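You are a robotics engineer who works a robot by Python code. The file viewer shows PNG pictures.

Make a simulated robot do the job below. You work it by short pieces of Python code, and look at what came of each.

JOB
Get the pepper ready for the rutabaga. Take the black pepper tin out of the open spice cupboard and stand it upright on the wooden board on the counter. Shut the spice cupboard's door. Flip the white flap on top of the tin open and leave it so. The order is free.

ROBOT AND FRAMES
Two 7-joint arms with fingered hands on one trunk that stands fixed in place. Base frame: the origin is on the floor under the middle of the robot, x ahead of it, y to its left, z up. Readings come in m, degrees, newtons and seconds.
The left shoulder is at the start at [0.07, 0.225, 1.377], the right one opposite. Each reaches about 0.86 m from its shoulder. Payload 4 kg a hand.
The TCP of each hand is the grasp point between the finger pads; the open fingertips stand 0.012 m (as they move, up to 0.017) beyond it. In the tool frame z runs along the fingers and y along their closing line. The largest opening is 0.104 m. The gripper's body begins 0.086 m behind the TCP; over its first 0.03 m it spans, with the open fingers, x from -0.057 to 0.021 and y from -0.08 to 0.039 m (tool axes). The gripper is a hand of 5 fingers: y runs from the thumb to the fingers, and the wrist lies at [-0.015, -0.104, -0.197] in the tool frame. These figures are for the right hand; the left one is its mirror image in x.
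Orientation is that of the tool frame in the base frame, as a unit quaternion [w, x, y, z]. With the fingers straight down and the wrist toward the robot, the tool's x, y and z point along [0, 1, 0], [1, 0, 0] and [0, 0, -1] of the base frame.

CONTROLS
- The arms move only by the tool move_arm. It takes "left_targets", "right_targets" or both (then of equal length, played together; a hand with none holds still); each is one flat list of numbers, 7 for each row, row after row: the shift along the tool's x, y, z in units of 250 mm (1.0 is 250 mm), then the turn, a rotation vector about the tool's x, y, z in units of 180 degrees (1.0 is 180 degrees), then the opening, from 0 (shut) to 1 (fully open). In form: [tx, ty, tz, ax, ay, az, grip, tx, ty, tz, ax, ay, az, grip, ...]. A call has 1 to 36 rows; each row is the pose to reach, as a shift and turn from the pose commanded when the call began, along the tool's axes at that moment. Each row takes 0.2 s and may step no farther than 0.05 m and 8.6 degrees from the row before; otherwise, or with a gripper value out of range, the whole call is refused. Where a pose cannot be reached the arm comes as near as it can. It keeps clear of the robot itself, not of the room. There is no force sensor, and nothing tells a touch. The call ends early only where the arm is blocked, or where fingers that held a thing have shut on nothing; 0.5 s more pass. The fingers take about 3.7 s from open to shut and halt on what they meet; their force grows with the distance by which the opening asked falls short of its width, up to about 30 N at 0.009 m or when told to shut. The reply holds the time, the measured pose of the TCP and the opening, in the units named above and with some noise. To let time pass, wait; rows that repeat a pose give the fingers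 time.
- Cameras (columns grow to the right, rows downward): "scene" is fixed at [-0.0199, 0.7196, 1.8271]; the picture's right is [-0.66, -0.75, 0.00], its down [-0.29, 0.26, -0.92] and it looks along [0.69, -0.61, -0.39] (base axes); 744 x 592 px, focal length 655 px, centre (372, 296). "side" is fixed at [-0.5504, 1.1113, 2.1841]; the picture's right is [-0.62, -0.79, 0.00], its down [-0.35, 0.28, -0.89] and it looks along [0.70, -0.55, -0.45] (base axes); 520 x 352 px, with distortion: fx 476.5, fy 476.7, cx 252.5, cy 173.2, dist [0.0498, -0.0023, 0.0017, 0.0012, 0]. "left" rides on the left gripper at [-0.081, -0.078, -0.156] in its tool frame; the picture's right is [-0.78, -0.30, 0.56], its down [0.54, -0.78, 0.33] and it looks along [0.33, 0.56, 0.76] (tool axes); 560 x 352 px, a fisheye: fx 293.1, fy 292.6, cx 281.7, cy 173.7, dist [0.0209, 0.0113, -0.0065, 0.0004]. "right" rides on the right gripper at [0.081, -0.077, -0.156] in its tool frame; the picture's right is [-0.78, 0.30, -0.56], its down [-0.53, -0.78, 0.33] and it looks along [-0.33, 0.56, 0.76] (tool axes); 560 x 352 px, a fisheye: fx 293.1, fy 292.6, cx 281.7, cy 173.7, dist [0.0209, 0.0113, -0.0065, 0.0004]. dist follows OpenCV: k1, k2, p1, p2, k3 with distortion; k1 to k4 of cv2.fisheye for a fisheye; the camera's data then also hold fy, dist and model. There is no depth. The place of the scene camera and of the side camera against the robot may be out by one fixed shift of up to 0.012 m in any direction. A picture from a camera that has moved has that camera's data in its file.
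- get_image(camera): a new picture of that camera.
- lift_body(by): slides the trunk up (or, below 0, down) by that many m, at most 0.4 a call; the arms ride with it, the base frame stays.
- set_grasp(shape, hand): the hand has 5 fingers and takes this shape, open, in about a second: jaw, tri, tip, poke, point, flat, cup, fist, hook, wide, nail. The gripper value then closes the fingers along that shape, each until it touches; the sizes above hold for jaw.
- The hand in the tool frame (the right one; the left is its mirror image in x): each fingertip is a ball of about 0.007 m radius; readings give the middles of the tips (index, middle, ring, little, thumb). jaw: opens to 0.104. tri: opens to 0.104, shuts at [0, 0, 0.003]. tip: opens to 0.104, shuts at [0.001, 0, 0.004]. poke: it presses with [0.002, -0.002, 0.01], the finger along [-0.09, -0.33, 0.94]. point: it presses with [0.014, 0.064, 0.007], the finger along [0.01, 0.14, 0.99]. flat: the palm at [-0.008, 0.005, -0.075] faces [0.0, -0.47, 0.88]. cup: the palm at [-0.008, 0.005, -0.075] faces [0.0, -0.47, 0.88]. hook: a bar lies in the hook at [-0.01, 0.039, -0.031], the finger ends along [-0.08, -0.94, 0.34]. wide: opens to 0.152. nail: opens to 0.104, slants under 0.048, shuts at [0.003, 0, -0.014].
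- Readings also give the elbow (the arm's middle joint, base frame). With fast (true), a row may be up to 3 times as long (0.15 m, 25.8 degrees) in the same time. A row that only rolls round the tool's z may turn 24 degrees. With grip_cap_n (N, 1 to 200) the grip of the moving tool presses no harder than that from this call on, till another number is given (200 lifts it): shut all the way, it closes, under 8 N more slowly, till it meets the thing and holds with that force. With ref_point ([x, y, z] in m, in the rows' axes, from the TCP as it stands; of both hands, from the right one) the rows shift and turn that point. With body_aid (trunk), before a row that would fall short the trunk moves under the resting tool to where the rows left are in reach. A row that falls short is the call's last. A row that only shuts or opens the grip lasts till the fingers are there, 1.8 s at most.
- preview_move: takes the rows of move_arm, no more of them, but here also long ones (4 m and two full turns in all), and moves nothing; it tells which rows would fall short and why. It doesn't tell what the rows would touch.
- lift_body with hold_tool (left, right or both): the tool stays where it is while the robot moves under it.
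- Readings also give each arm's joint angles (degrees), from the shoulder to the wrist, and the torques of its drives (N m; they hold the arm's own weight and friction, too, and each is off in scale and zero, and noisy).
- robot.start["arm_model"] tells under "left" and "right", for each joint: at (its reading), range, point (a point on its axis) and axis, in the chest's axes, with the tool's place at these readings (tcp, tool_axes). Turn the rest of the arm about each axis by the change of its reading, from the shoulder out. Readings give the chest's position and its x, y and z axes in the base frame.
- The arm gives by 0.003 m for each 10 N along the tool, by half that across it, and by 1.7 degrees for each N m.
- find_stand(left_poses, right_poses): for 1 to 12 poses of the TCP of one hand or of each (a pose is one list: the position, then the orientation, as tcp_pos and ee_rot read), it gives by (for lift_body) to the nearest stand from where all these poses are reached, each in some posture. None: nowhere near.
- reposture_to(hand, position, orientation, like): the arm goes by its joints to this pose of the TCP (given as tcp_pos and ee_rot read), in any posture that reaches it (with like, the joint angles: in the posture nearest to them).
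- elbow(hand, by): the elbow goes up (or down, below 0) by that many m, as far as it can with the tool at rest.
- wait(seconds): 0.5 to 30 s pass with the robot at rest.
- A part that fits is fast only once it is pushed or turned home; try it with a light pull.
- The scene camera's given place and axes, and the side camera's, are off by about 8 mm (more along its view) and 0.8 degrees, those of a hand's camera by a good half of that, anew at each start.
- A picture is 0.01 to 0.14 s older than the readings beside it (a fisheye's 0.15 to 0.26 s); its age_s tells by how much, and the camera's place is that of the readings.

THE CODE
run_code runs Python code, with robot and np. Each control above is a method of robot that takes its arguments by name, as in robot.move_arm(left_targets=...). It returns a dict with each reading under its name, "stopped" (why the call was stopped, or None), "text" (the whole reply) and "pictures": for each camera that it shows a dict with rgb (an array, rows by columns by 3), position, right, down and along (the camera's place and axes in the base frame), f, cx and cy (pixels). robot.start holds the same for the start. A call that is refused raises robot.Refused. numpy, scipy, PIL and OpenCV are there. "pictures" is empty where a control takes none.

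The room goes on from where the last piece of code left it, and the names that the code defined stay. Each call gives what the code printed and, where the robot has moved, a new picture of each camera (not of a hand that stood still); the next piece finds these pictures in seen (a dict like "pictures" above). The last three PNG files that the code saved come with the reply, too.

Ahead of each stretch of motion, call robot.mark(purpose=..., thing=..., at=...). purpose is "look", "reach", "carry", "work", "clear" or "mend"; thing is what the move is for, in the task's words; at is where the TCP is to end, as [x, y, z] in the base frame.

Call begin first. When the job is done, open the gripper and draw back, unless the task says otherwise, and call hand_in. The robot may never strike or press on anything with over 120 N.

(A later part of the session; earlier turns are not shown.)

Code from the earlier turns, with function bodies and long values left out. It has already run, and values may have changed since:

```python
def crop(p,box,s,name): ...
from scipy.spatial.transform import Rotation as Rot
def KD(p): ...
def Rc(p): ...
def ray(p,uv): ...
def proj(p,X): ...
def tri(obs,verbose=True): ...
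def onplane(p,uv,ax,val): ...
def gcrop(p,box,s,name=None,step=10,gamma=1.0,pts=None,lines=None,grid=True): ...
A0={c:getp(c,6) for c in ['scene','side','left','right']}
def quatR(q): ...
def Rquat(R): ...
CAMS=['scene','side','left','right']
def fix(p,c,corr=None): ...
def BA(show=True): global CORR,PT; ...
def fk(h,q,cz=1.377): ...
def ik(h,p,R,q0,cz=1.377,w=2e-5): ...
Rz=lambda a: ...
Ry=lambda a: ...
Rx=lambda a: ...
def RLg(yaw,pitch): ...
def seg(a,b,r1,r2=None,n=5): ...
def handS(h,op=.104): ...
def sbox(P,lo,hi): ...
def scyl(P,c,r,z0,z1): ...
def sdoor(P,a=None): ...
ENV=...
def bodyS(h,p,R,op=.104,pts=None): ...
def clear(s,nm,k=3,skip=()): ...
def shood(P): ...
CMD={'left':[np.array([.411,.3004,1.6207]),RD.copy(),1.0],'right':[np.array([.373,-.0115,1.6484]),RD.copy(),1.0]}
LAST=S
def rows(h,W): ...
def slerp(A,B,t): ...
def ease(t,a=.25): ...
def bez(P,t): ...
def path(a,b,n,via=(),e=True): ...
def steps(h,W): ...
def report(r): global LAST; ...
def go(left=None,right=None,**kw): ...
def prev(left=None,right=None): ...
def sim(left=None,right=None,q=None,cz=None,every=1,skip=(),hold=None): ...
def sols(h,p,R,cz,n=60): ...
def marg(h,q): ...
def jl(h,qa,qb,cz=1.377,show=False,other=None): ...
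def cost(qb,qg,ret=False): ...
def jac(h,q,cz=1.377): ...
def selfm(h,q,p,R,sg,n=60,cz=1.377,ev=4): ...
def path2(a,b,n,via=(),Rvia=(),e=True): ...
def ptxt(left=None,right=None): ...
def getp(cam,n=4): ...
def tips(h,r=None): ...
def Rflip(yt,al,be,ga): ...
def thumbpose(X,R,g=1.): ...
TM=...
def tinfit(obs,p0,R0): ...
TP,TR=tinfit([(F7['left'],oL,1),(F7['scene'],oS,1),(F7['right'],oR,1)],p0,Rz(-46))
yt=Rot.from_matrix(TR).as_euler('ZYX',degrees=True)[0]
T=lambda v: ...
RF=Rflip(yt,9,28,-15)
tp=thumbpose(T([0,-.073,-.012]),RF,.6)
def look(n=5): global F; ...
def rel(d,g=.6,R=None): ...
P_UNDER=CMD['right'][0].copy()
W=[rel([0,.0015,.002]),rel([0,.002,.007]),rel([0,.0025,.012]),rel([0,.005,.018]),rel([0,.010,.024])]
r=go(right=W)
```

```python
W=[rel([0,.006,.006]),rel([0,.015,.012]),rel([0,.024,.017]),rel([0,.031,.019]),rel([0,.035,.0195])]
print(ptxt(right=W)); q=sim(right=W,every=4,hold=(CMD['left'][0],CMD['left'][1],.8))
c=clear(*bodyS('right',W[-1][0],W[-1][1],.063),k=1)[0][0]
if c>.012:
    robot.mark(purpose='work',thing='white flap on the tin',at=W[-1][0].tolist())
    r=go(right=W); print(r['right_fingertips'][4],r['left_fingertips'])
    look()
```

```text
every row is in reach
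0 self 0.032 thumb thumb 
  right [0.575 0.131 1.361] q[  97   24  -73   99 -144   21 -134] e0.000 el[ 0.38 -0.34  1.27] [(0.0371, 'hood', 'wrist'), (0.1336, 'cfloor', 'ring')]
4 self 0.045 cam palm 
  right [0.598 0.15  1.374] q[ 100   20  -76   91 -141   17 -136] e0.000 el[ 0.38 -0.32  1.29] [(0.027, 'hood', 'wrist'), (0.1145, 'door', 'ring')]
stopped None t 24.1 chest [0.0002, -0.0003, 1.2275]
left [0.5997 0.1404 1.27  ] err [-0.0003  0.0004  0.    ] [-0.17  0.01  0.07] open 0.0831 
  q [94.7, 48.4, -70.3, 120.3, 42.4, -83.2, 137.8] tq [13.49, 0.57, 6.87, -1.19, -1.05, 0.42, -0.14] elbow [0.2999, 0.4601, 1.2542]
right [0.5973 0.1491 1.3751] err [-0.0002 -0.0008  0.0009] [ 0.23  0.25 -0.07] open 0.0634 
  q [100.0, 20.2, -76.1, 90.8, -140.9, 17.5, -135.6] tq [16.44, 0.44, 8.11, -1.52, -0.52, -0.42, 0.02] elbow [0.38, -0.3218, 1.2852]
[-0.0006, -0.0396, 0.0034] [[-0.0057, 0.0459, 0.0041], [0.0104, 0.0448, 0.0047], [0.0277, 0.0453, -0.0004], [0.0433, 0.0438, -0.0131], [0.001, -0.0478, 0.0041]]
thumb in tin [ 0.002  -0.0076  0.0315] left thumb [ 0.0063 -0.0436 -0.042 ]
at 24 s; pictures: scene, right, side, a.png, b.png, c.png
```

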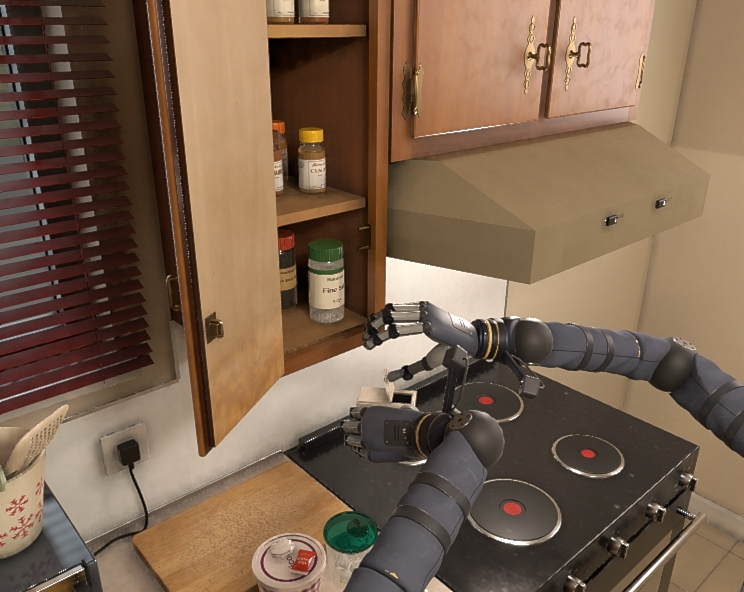

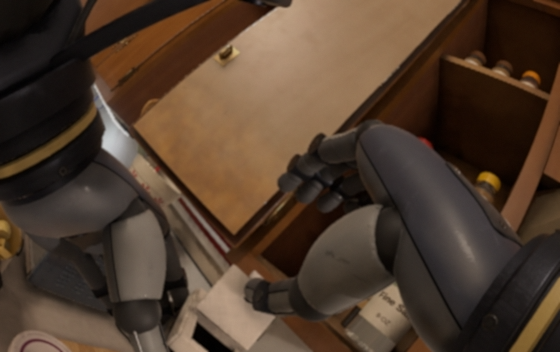

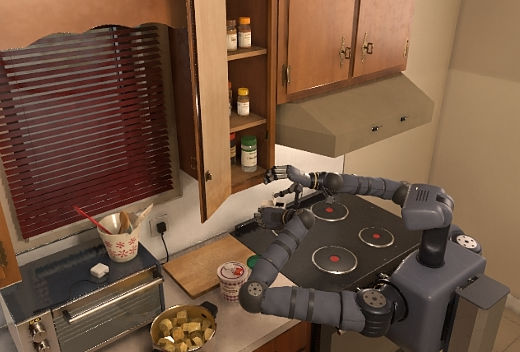

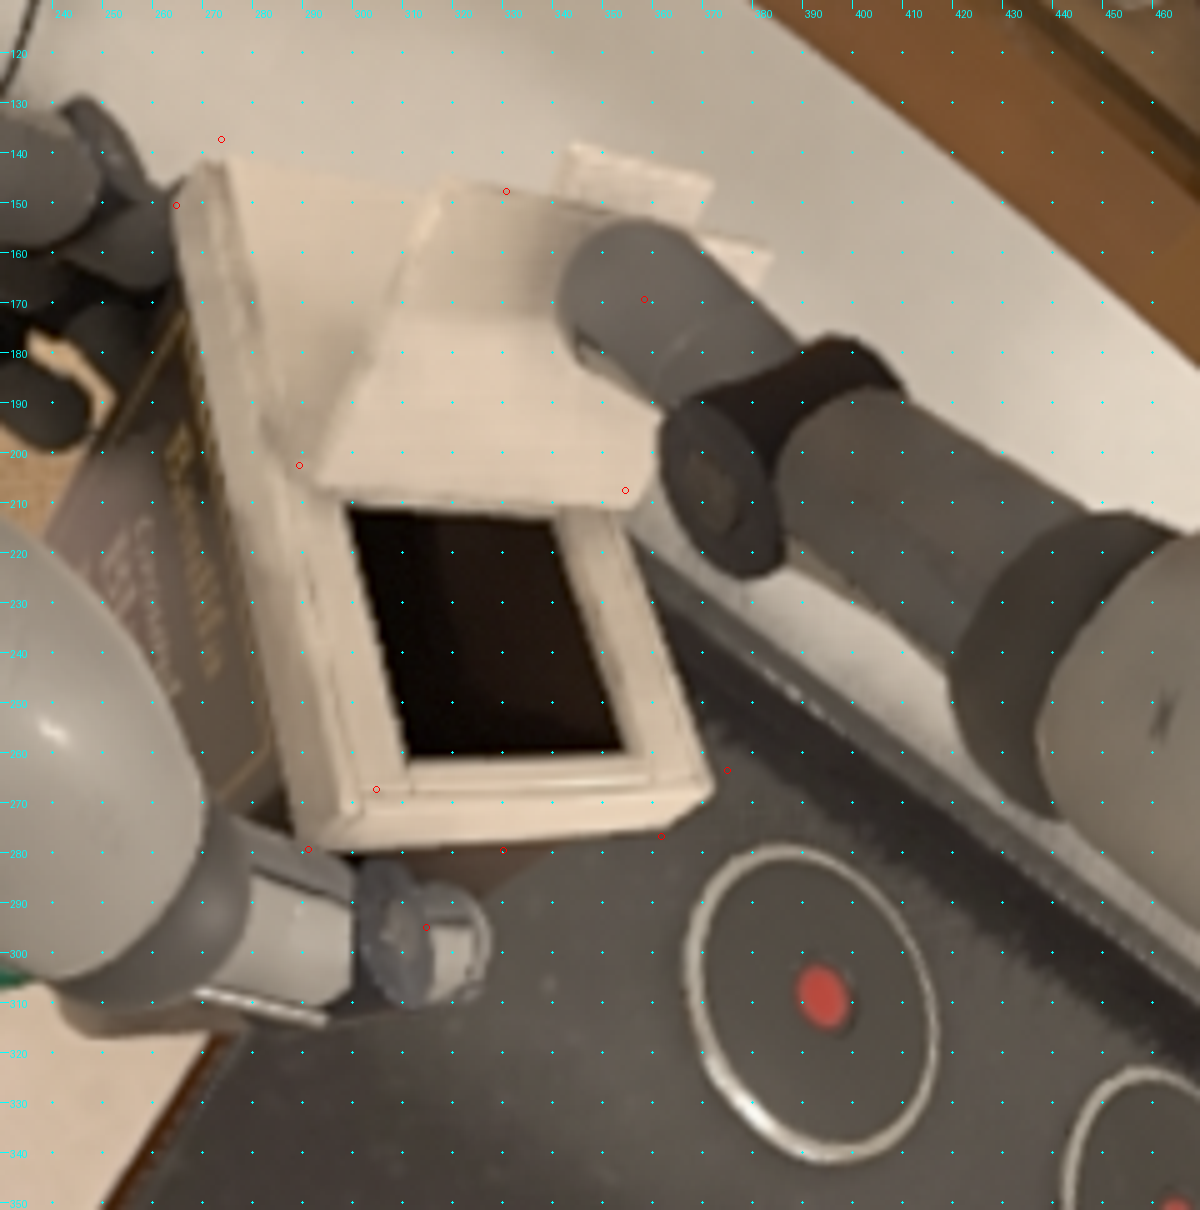

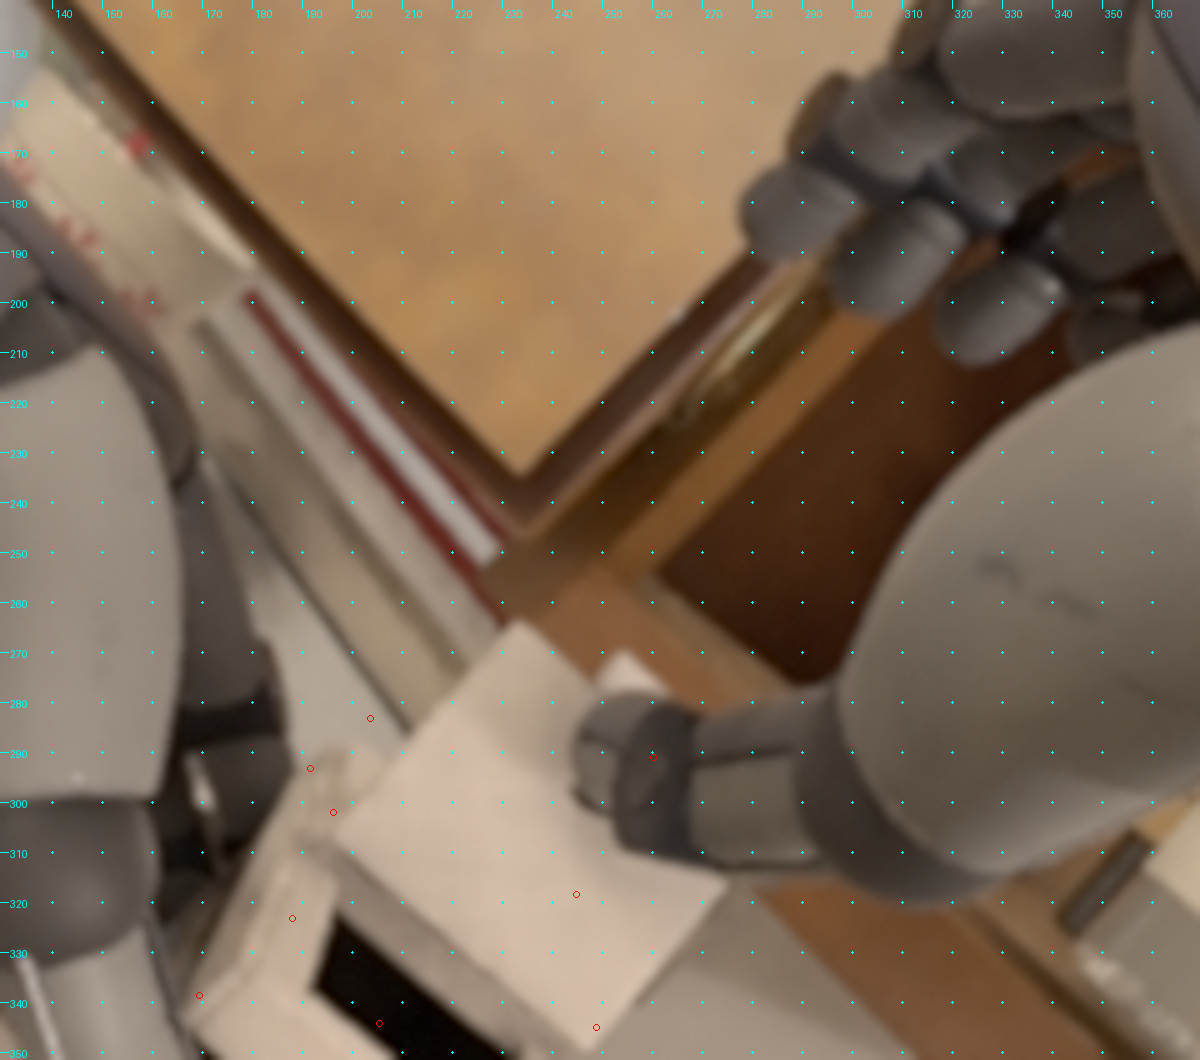

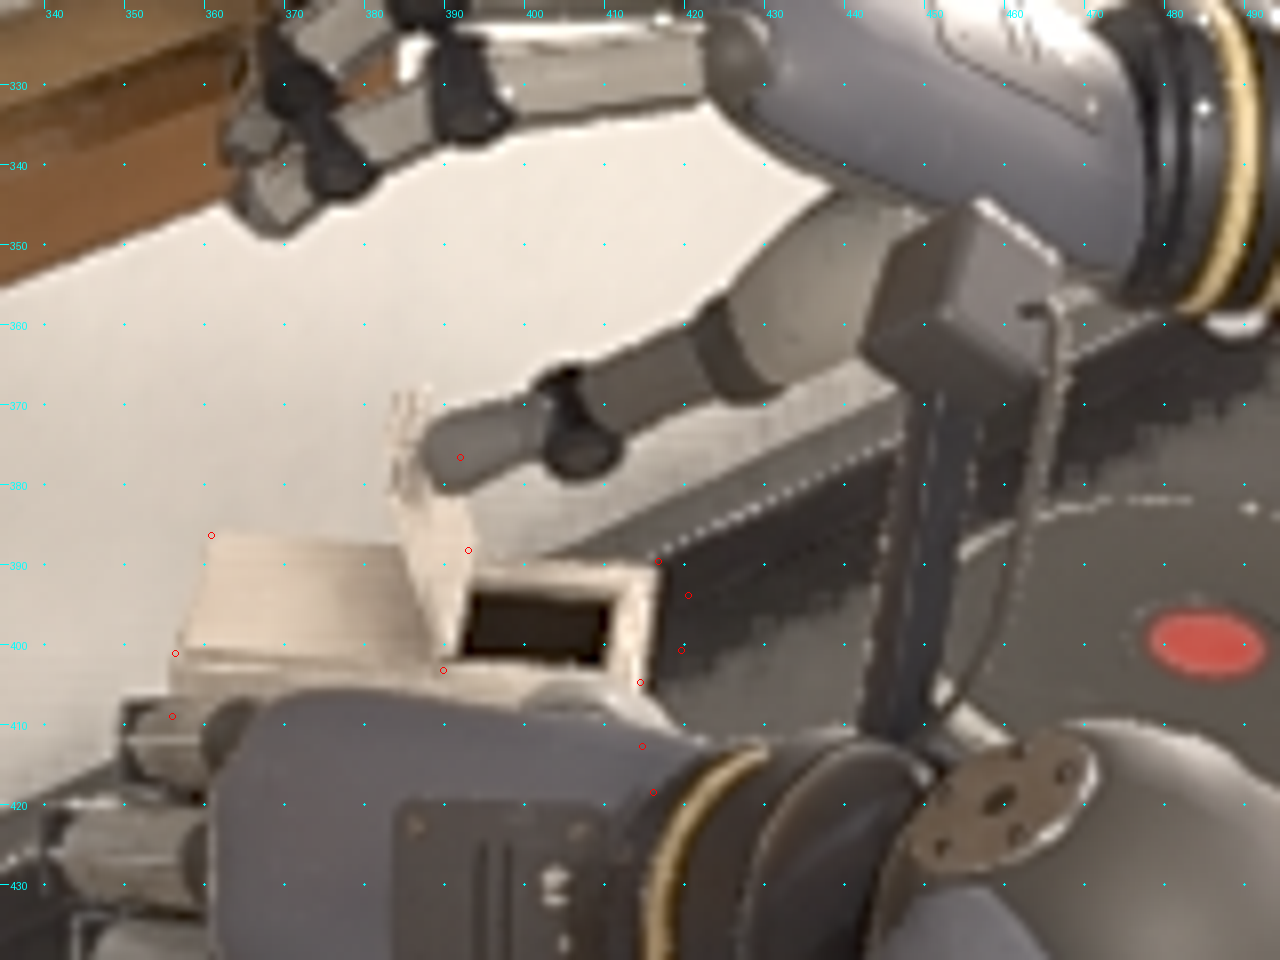

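```python
W=path(CMD['right'],rel([.008,-.07,0]),4)
robot.mark(purpose='clear',thing='white flap on the tin',at=W[-1][0].tolist())
r=go(right=W)
look(6)
```

```text
stopped None t 25.3 chest [0.0002, -0.0004, 1.2275]
left [0.5997 0.1405 1.27  ] err [-0.0003  0.0005  0.    ] [-0.17  0.01  0.07] open 0.0828 
  q [94.7, 48.5, -70.3, 120.3, 42.4, -83.2, 137.8] tq [13.81, -0.08, 6.67, -1.17, -1.08, 0.31, -0.12] elbow [0.303, 0.4602, 1.2521]
right [0.548  0.0986 1.3759] err [-0.001  -0.0002  0.0001] [ 0.23  0.25 -0.07] open 0.0634 
  q [98.5, 30.8, -72.3, 106.1, -141.2, 22.9, -133.1] tq [15.95, -0.25, 6.98, -1.97, -0.41, -0.57, -0.09] elbow [0.3585, -0.3799, 1.2744]
thumb in tin [ 0.0091 -0.0778  0.0306] left thumb [ 0.0063 -0.0435 -0.042 ]
at 25 s; pictures: scene, right, side, a.png, b.png, c.png
```

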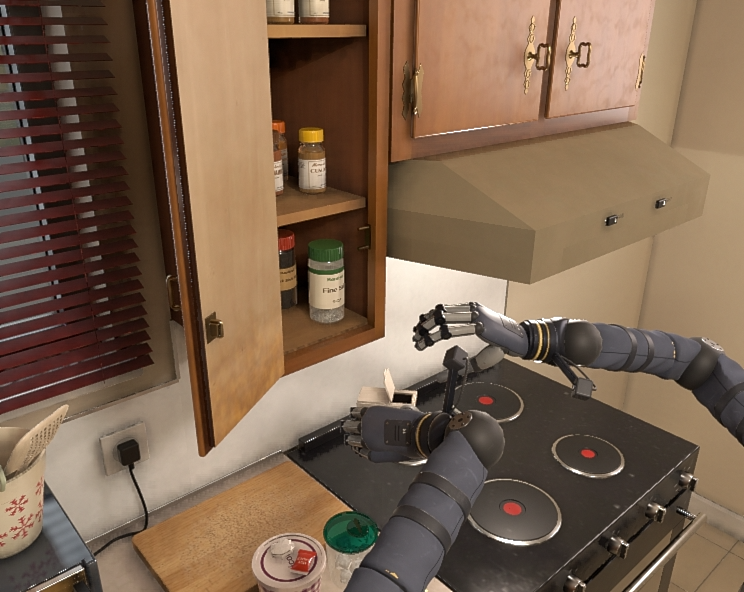

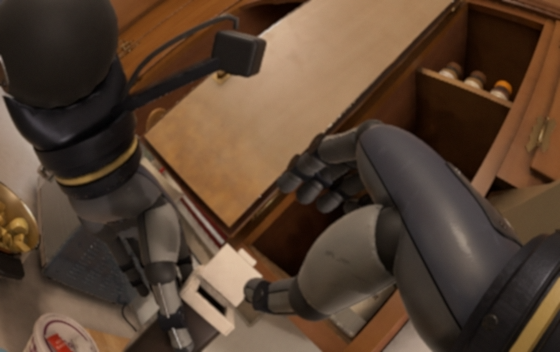

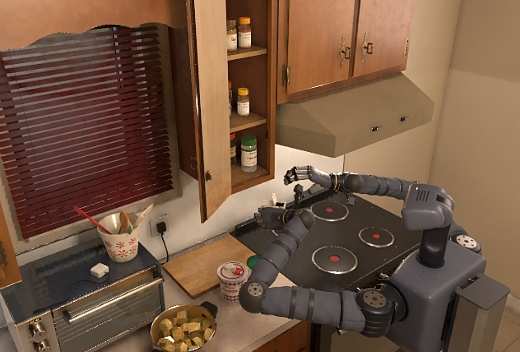

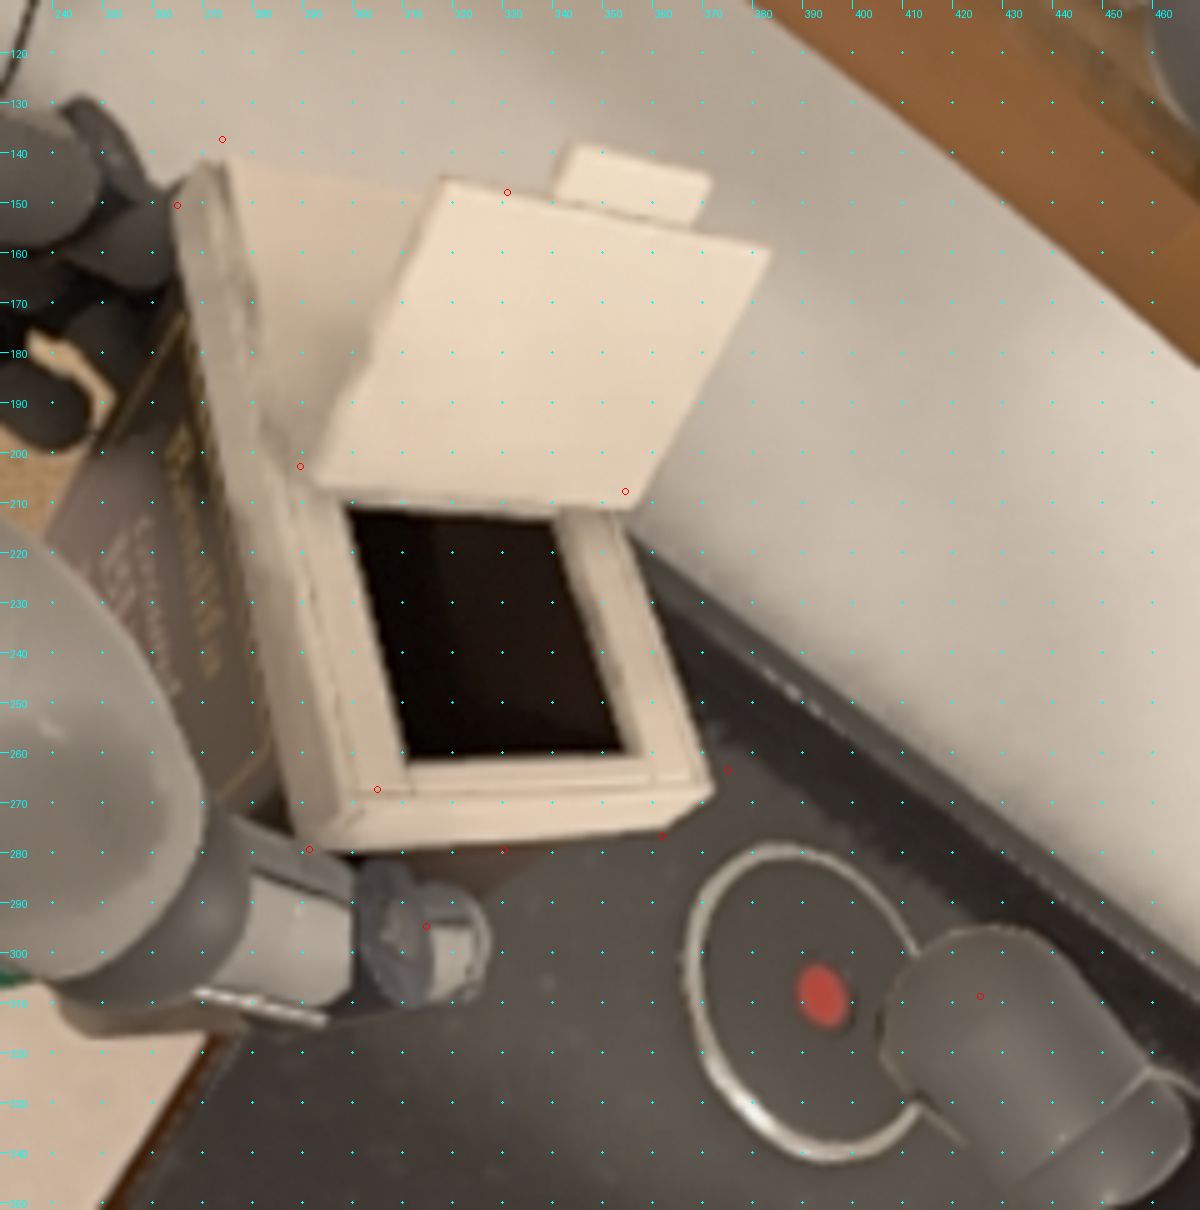

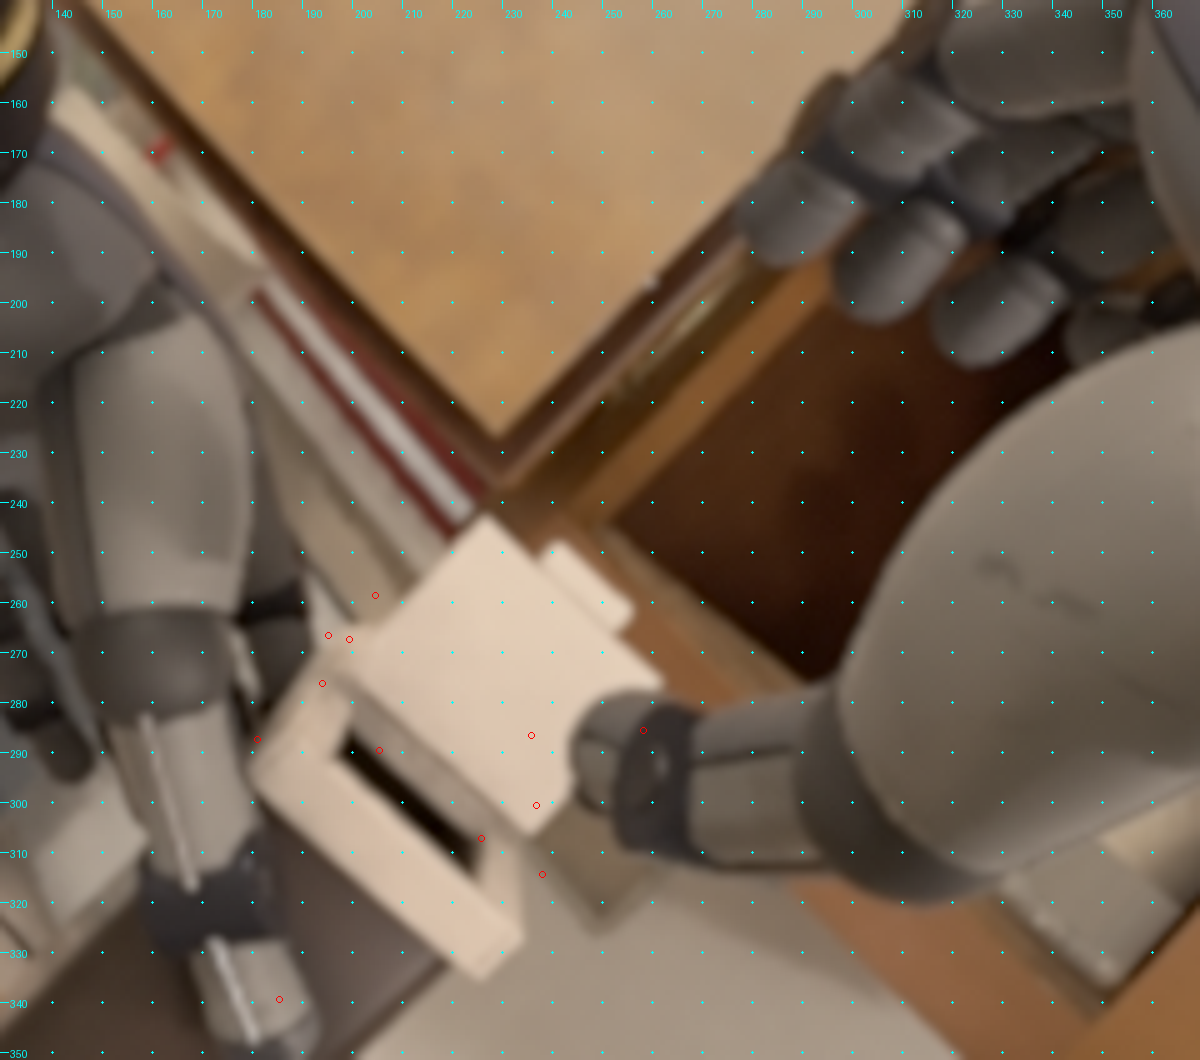

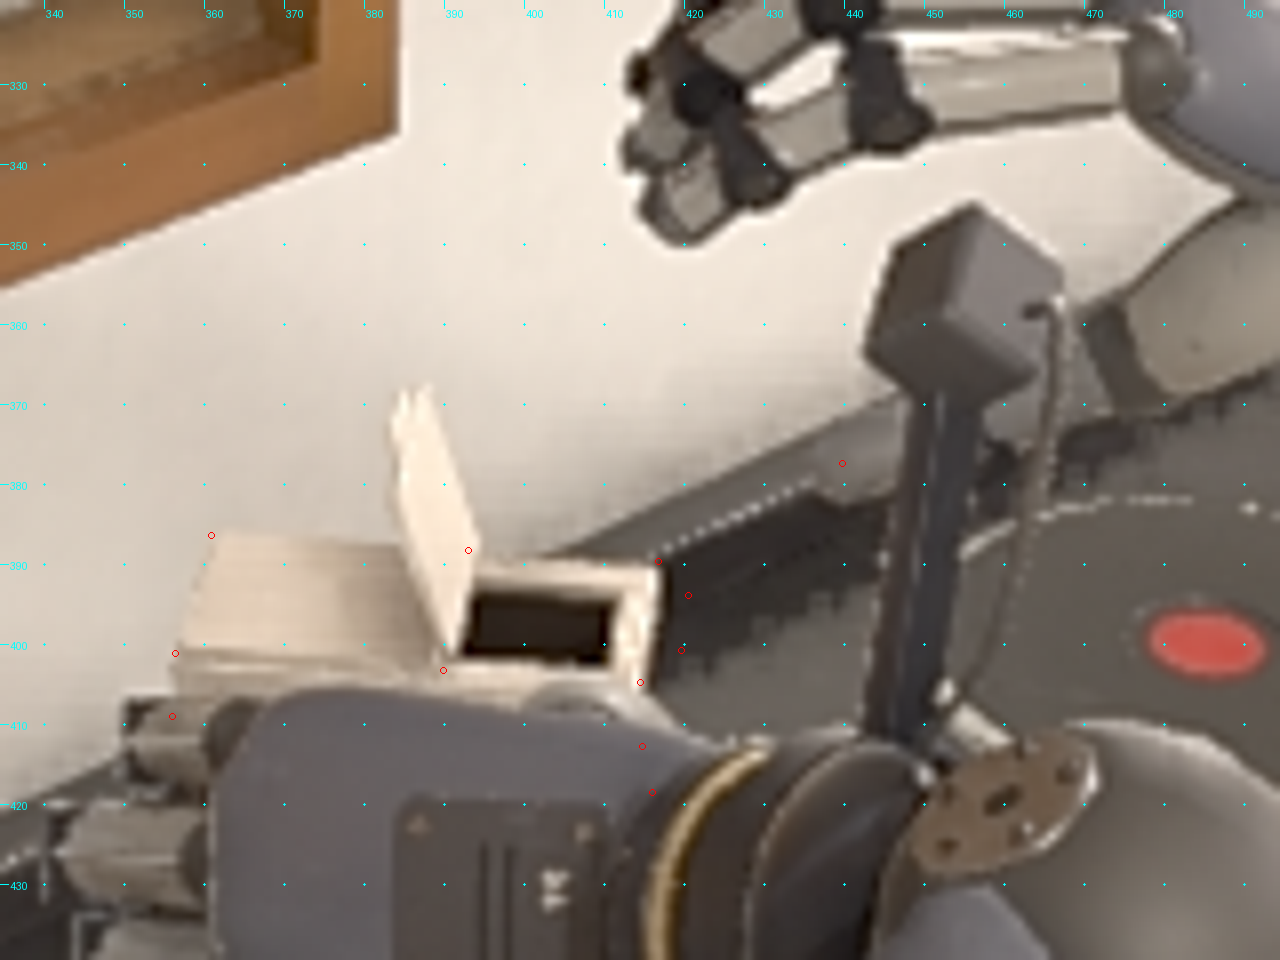

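```python
pLm=np.array([.5998,.1406,1.27]); RLc=CMD['left'][1]
TINH=(RLc.T@(TP-pLm),RLc.T@TR)   # tin in hand
ENV.update(tub=lambda P:scyl(P,(.663,.286),.06,.9,1.05),green=lambda P:scyl(P,(.66,.16),.047,.9,1.035),blue=lambda P:scyl(P,(.565,.251),.032,.9,.992),
 pot=lambda P:scyl(P,(.55,.565),.108,.9,1.033),pothandle=lambda P:scyl(P,(.581,.444),.04,.99,1.023),counter=lambda P:sbox(P,[.41,-.7,0],[1.05,1.2,.923]),board=lambda P:sbox(P,[.737,.07,.9],[.987,.421,.939]))
def tinS(p,R):
    o=[[x,y,z] for x in(-.015,.015) for y in(-.035,0,.035) for z in(-.097,-.05,-.005)]+[[0,0,.037]]
    return np.c_[(np.array(o)@TINH[1].T+TINH[0])@R.T+p,np.full(len(o),.01)],['tin']*len(o)
RP=Rz(-58)@slerp(Rz(50)@TR,np.eye(3),.7)@TINH[1].T
print(Rot.from_matrix(RP@TINH[1]).as_euler('ZYX',degrees=True))
hover=(np.array([.818,.355,1.037]),RP,0.)
WL=path(CMD['left'],hover,16,via=[(.70,.22,1.19),(.81,.345,1.14)])
park=(np.array([.45,-.07,1.27]),Rflip(yt,0,40,-15),1.)
WR=path(CMD['right'],park,12,via=[(.49,.01,1.33)]); WR+= [park]*4
print(steps('left',WL),steps('right',WR),ptxt(WL+[(np.array([.818,.355,.99]),RP,0.)],WR+[park]))
print([clear(*tinS(w[0],w[1]),k=1)[0][:2] for w in WL])
q=sim([(p,R,.8) for p,R,g in WL]+[(np.array([.818,.355,1.0]),RP,1.)],WR+[park],every=2)
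```

```text
[-58.0054  -0.1999  -0.3744]
(np.float64(0.03817916691245094), np.float64(0.6705780455474478)) (np.float64(0.025286300925992506), np.float64(1.6655684292718604)) every row is in reach
[(0.0846, 'cfloor'), (0.0774, 'cfloor'), (0.0679, 'cfloor'), (0.0614, 'cfloor'), (0.0545, 'cfloor'), (0.0481, 'cfloor'), (0.056, 'cfloor'), (0.0436, 'tub'), (0.0257, 'tub'), (0.016, 'tub'), (0.0277, 'tub'), (0.0429, 'tub'), (0.0528, 'tub'), (0.0414, 'board'), (0.032, 'board'), (0.0288, 'board')]
0 self 0.035 cam index 
  left [0.603 0.143 1.268] q[ 94  49 -70 120  42 -82 137] e0.000 el[0.3  0.46 1.25] [(0.0973, 'cfloor', 'index'), (0.1023, 'door', 'middle')]
  right [0.547 0.096 1.374] q[  99   31  -73  106 -141   23 -133] e0.000 el[ 0.36 -0.38  1.28] [(0.0297, 'hood', 'wrist'), (0.1541, 'stileR', 'little')]
2 self 0.049 cam index 
  left [0.628 0.164 1.248] q[ 91  51 -71 116  41 -75 134] e0.000 el[0.29 0.47 1.24] [(0.0825, 'door', 'index'), (0.0881, 'cfloor', 'index')]
  right [0.53  0.069 1.36 ] q[  99   36  -72  113 -140   26 -132] e0.000 el[ 0.34 -0.41  1.27] [(0.0307, 'hood', 'palm'), (0.1667, 'stileR', 'little')]
4 self 0.122 cam index 
  left [0.675 0.206 1.214] q[ 87  54 -73 107  40 -62 128] e0.000 el[0.28 0.48 1.22] [(0.0657, 'door', 'index'), (0.0808, 'cfloor', 'index')]
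  right [0.506 0.031 1.338] q[  98   44  -72  121 -138   29 -131] e0.000 el[ 0.32 -0.44  1.27] [(0.0322, 'hood', 'little'), (0.1882, 'stileR', 'little')]
6 self 0.221 cam index 
  left [0.722 0.252 1.18 ] q[ 84  55 -75  95  42 -48 120] e0.000 el[0.27 0.48 1.21] [(0.0658, 'door', 'cam'), (0.0952, 'cfloor', 'index')]
  right [ 0.484 -0.006  1.315] q[  98   53  -73  129 -136   30 -131] e0.000 el[ 0.28 -0.48  1.26] [(0.0575, 'hood', 'little'), (0.2079, 'stileR', 'ring')]
8 self 0.317 cam index 
  left [0.763 0.294 1.144] q[ 82  53 -77  82  48 -36 110] e0.000 el[0.28 0.48 1.2 ] [(0.0183, 'door', 'cam'), (0.0849, 'cfloor', 'cam')]
  right [ 0.464 -0.043  1.29 ] q[  98   61  -74  135 -132   30 -132] e0.000 el[ 0.24 -0.5   1.26] [(0.0857, 'hood', 'little'), (0.2291, 'cfloor', 'ring')]
10 self 0.34 upperarm upperarm 
  left [0.795 0.328 1.106] q[ 80  50 -80  68  60 -26  96] e0.000 el[0.3  0.46 1.19] [(0.0416, 'door', 'cam'), (0.0575, 'tub', 'thumb')]
  right [ 0.451 -0.067  1.272] q[  98   67  -75  139 -130   29 -134] e0.000 el[ 0.21 -0.52  1.25] [(0.1048, 'hood', 'little'), (0.244, 'cfloor', 'ring')]
12 self 0.34 upperarm upperarm 
  left [0.813 0.349 1.065] q[ 77  46 -80  56  77 -19  75] e0.000 el[0.31 0.45 1.18] [(0.05, 'tub', 'thumb'), (0.078, 'pothandle', 'wrist')]
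  right [ 0.45 -0.07  1.27] q[  98   68  -75  139 -130   29 -135] e0.000 el[ 0.21 -0.52  1.25] [(0.1073, 'hood', 'little'), (0.2459, 'cfloor', 'ring')]
14 self 0.34 upperarm upperarm 
  left [0.818 0.355 1.04 ] q[ 74  43 -77  51  86 -17  63] e0.000 el[0.31 0.44 1.16] [(0.0447, 'tub', 'wrist'), (0.0565, 'pothandle', 'wrist')]
  right [ 0.45 -0.07  1.27] q[  98   68  -75  139 -130   29 -135] e0.000 el[ 0.21 -0.52  1.25] [(0.1073, 'hood', 'little'), (0.2459, 'cfloor', 'ring')]
16 self 0.34 upperarm upperarm 
  left [0.818 0.355 1.   ] q[ 69  41 -73  46  92 -15  53] e0.000 el[0.32 0.43 1.14] [(0.0193, 'pothandle', 'wrist'), (0.0274, 'board', 'little')]
  right [ 0.45 -0.07  1.27] q[  98   68  -75  139 -130   29 -135] e0.000 el[ 0.21 -0.52  1.25] [(0.1073, 'hood', 'little'), (0.2459, 'cfloor', 'ring')]
at 25 s; pictures: scene, side
```

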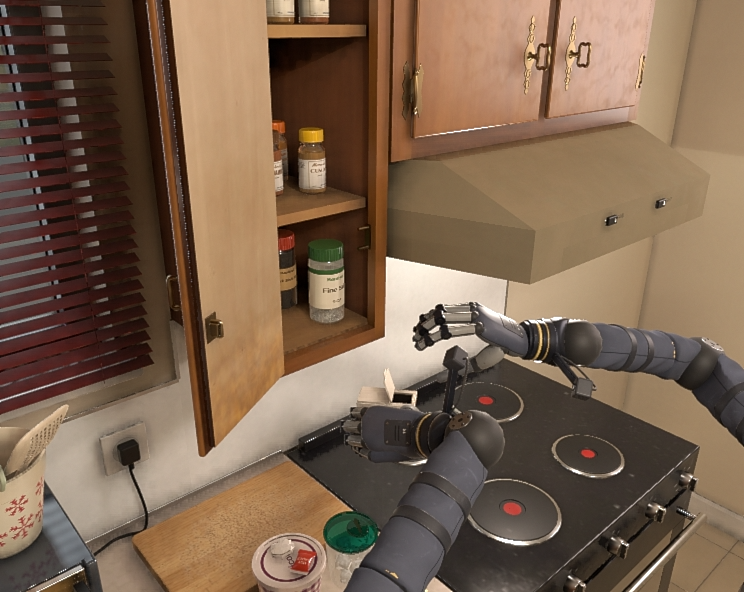

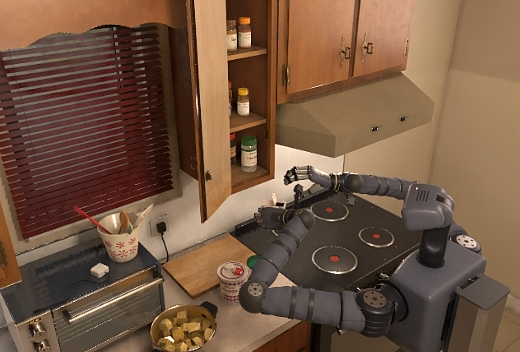

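```python
WL=path(CMD['left'],hover,16,via=[(.73,.17,1.16),(.835,.30,1.125)])
WR=path(CMD['right'],park,12,via=[(.495,.015,1.31)]); WR+= [park]*4
ok=ptxt(WL,WR); print(steps('left',WL),ok)
c1=[clear(*tinS(w[0],w[1]),k=1)[0][:2] for w in WL]; c2=[clear(*bodyS('left',w[0],w[1],.083),k=1)[0] for w in WL]; print(c1,c2)
if min(c1)[0]>.025 and min(c2)[0]>.025 and ok.startswith('every'):
    robot.mark(purpose='carry',thing='black pepper tin',at=[.818,.355,1.005])
    r=go(WL,WR); print(r['left_fingertips'])
    A8={c:getp(c,6) for c in CAMS}
    gcrop(A8['left'],(0,0,560,352),2,'a.png',20,0.7)
    gcrop(A8['scene'],(40,430,340,592),4,'b.png',20,0.7)
    gcrop(A8['side'],(130,200,290,330),7,'c.png',10,0.7)
```

```text
(np.float64(0.03913926364292213), np.float64(0.6705780455474478)) every row is in reach
[(0.0839, 'cfloor'), (0.0753, 'cfloor'), (0.0657, 'cfloor'), (0.0635, 'cfloor'), (0.0509, 'cfloor'), (0.0561, 'cfloor'), (0.053, 'tub'), (0.0364, 'tub'), (0.0266, 'tub'), (0.0282, 'tub'), (0.0378, 'tub'), (0.0475, 'tub'), (0.0522, 'board'), (0.0395, 'board'), (0.0315, 'board'), (0.0288, 'board')] [(0.0969, 'cfloor', 'index'), (0.0921, 'cfloor', 'index'), (0.0873, 'door', 'index'), (0.0818, 'door', 'index'), (0.0788, 'door', 'index'), (0.0873, 'cfloor', 'index'), (0.0666, 'door', 'cam'), (0.0417, 'door', 'cam'), (0.0299, 'door', 'cam'), (0.0357, 'door', 'cam'), (0.0521, 'door', 'cam'), (0.0514, 'tub', 'wrist'), (0.0456, 'tub', 'wrist'), (0.0437, 'tub', 'wrist'), (0.0435, 'tub', 'wrist'), (0.0435, 'tub', 'wrist')]
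stopped None t 28.9 chest [0.001, -0.0008, 1.227]
left [0.8174 0.3544 1.0375] err [-0.0006 -0.0006  0.0005] [-0.23 -0.06  0.05] open 0.0825 
  q [75.1, 43.7, -80.4, 50.6, 88.8, -15.8, 63.0] tq [18.33, 3.07, 6.4, 0.47, 0.11, 1.08, -0.14] elbow [0.3154, 0.438, 1.1661]
right [ 0.4497 -0.07    1.2694] err [-0.0003  0.     -0.0006] [ 0.19 -0.16 -0.07] open 0.0968 
  q [96.1, 67.9, -73.4, 139.3, -129.8, 29.4, -134.9] tq [9.26, -0.9, 5.81, -2.5, -0.61, -0.58, 0.01] elbow [0.2099, -0.5257, 1.2469]
[[-0.0053, 0.0449, 0.0052], [0.0104, 0.0448, 0.0047], [0.0277, 0.0453, -0.0004], [0.0433, 0.0438, -0.0131], [0.0003, -0.0484, 0.0027]]
at 32 s; pictures: scene, right, left, side, a.png, b.png, c.png
```

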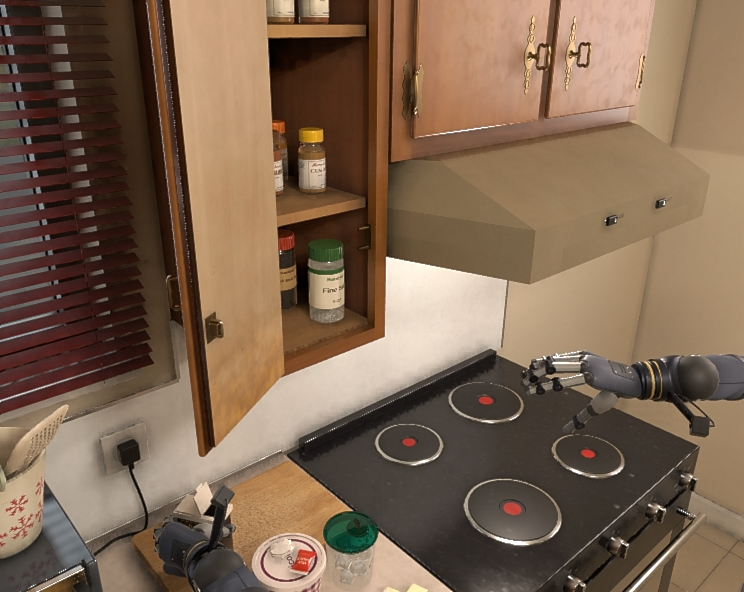

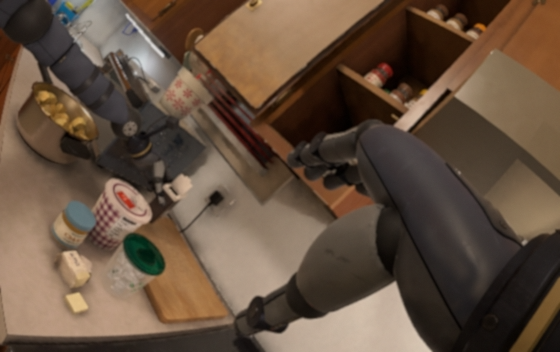

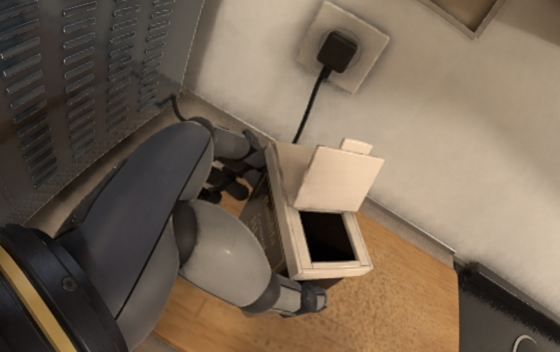

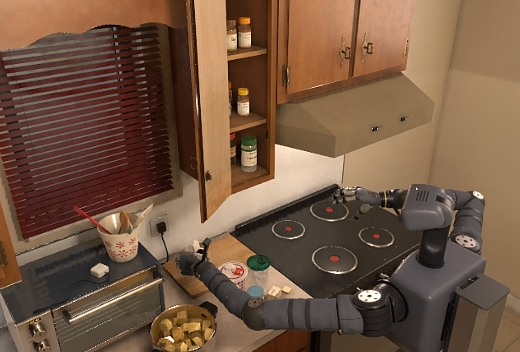

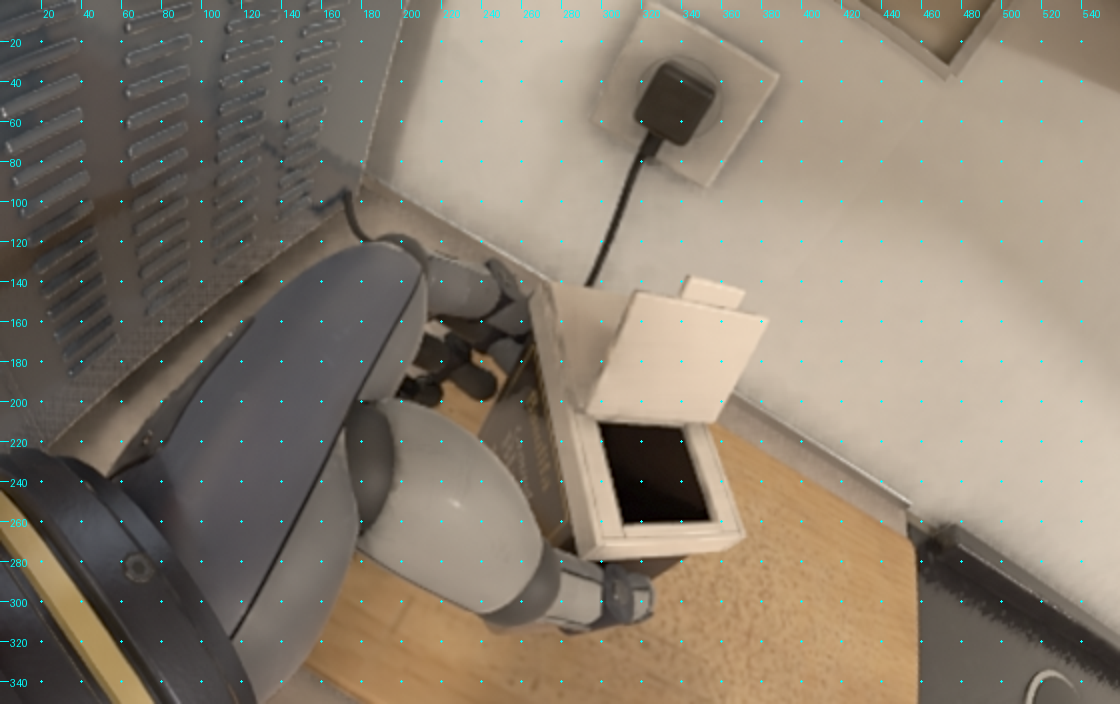

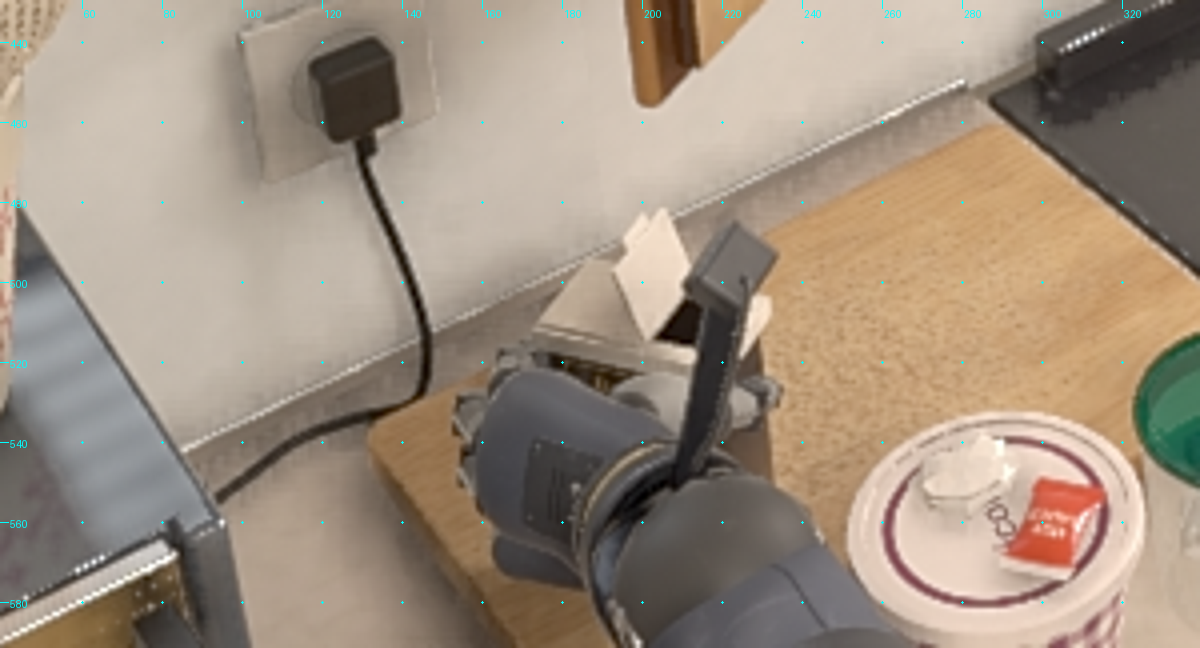

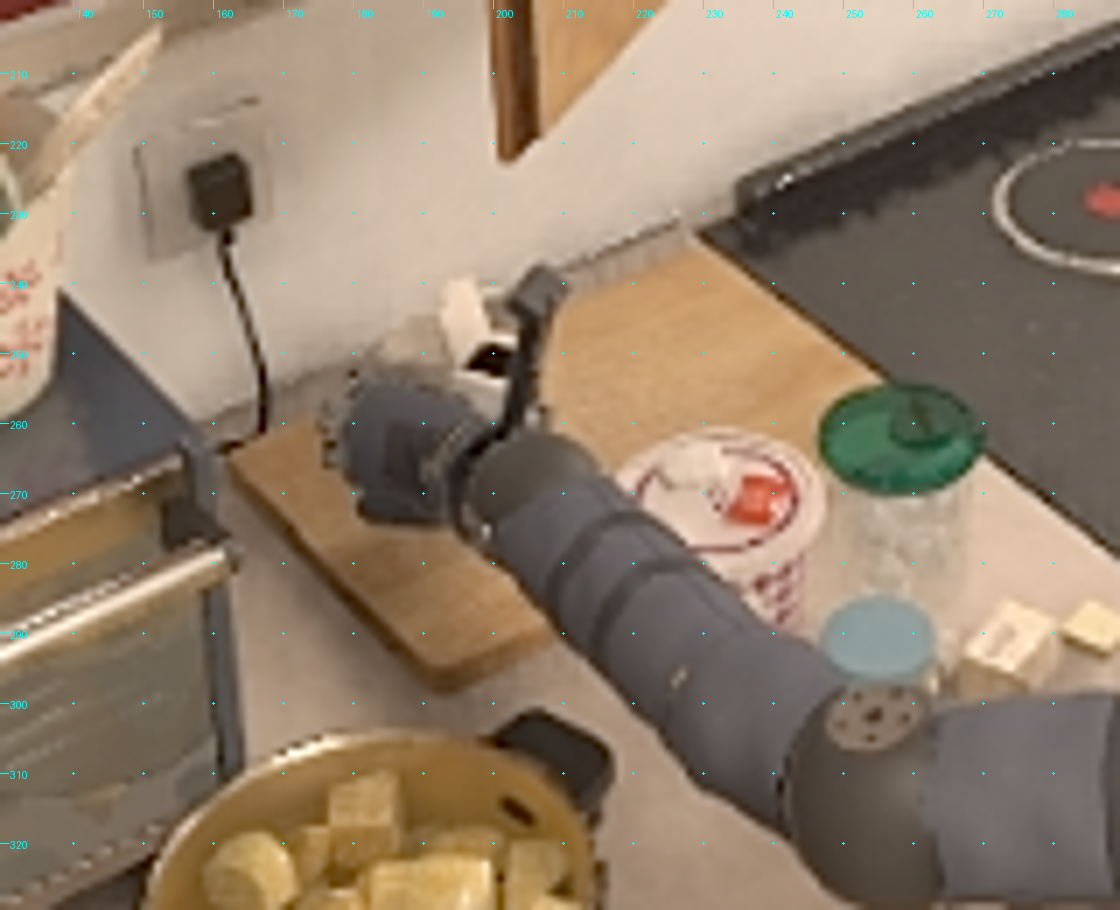

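```python
F8={c:fix(A8[c],c) for c in CAMS}
def boardlines(z):
    C=[onplane(fix(A0['left'],'left'),(343.3,193),2,z),onplane(fix(A0['right'],'right'),(131,56.5),2,z),onplane(fix(A0['left'],'left'),(396,83.5),2,z),onplane(fix(A0['left'],'left'),(436.5,134),2,z)]
    print(z,np.array(C)); return [(C[i],C[(i+1)%4]) for i in range(4)]
bl=boardlines(.939)
gcrop(F8['left'],(130,170,500,352),4,'a.png',20,0.7,lines=bl)
gcrop(F8['right'],(90,150,260,340),6,'b.png',10,0.7,lines=bl)
gcrop(F8['scene'],(110,430,400,592),5,'c.png',20,0.7,lines=bl,pts=[CMD['left'][0]+RP@(TINH[0]+TINH[1]@np.array(v)) for v in TM.values()])
```

```text
0.939 [[0.7414 0.4198 0.939 ]
 [0.9885 0.4198 0.939 ]
 [0.9833 0.0671 0.939 ]
 [0.7352 0.0699 0.939 ]]
at 32 s; pictures: a.png, b.png, c.png
```

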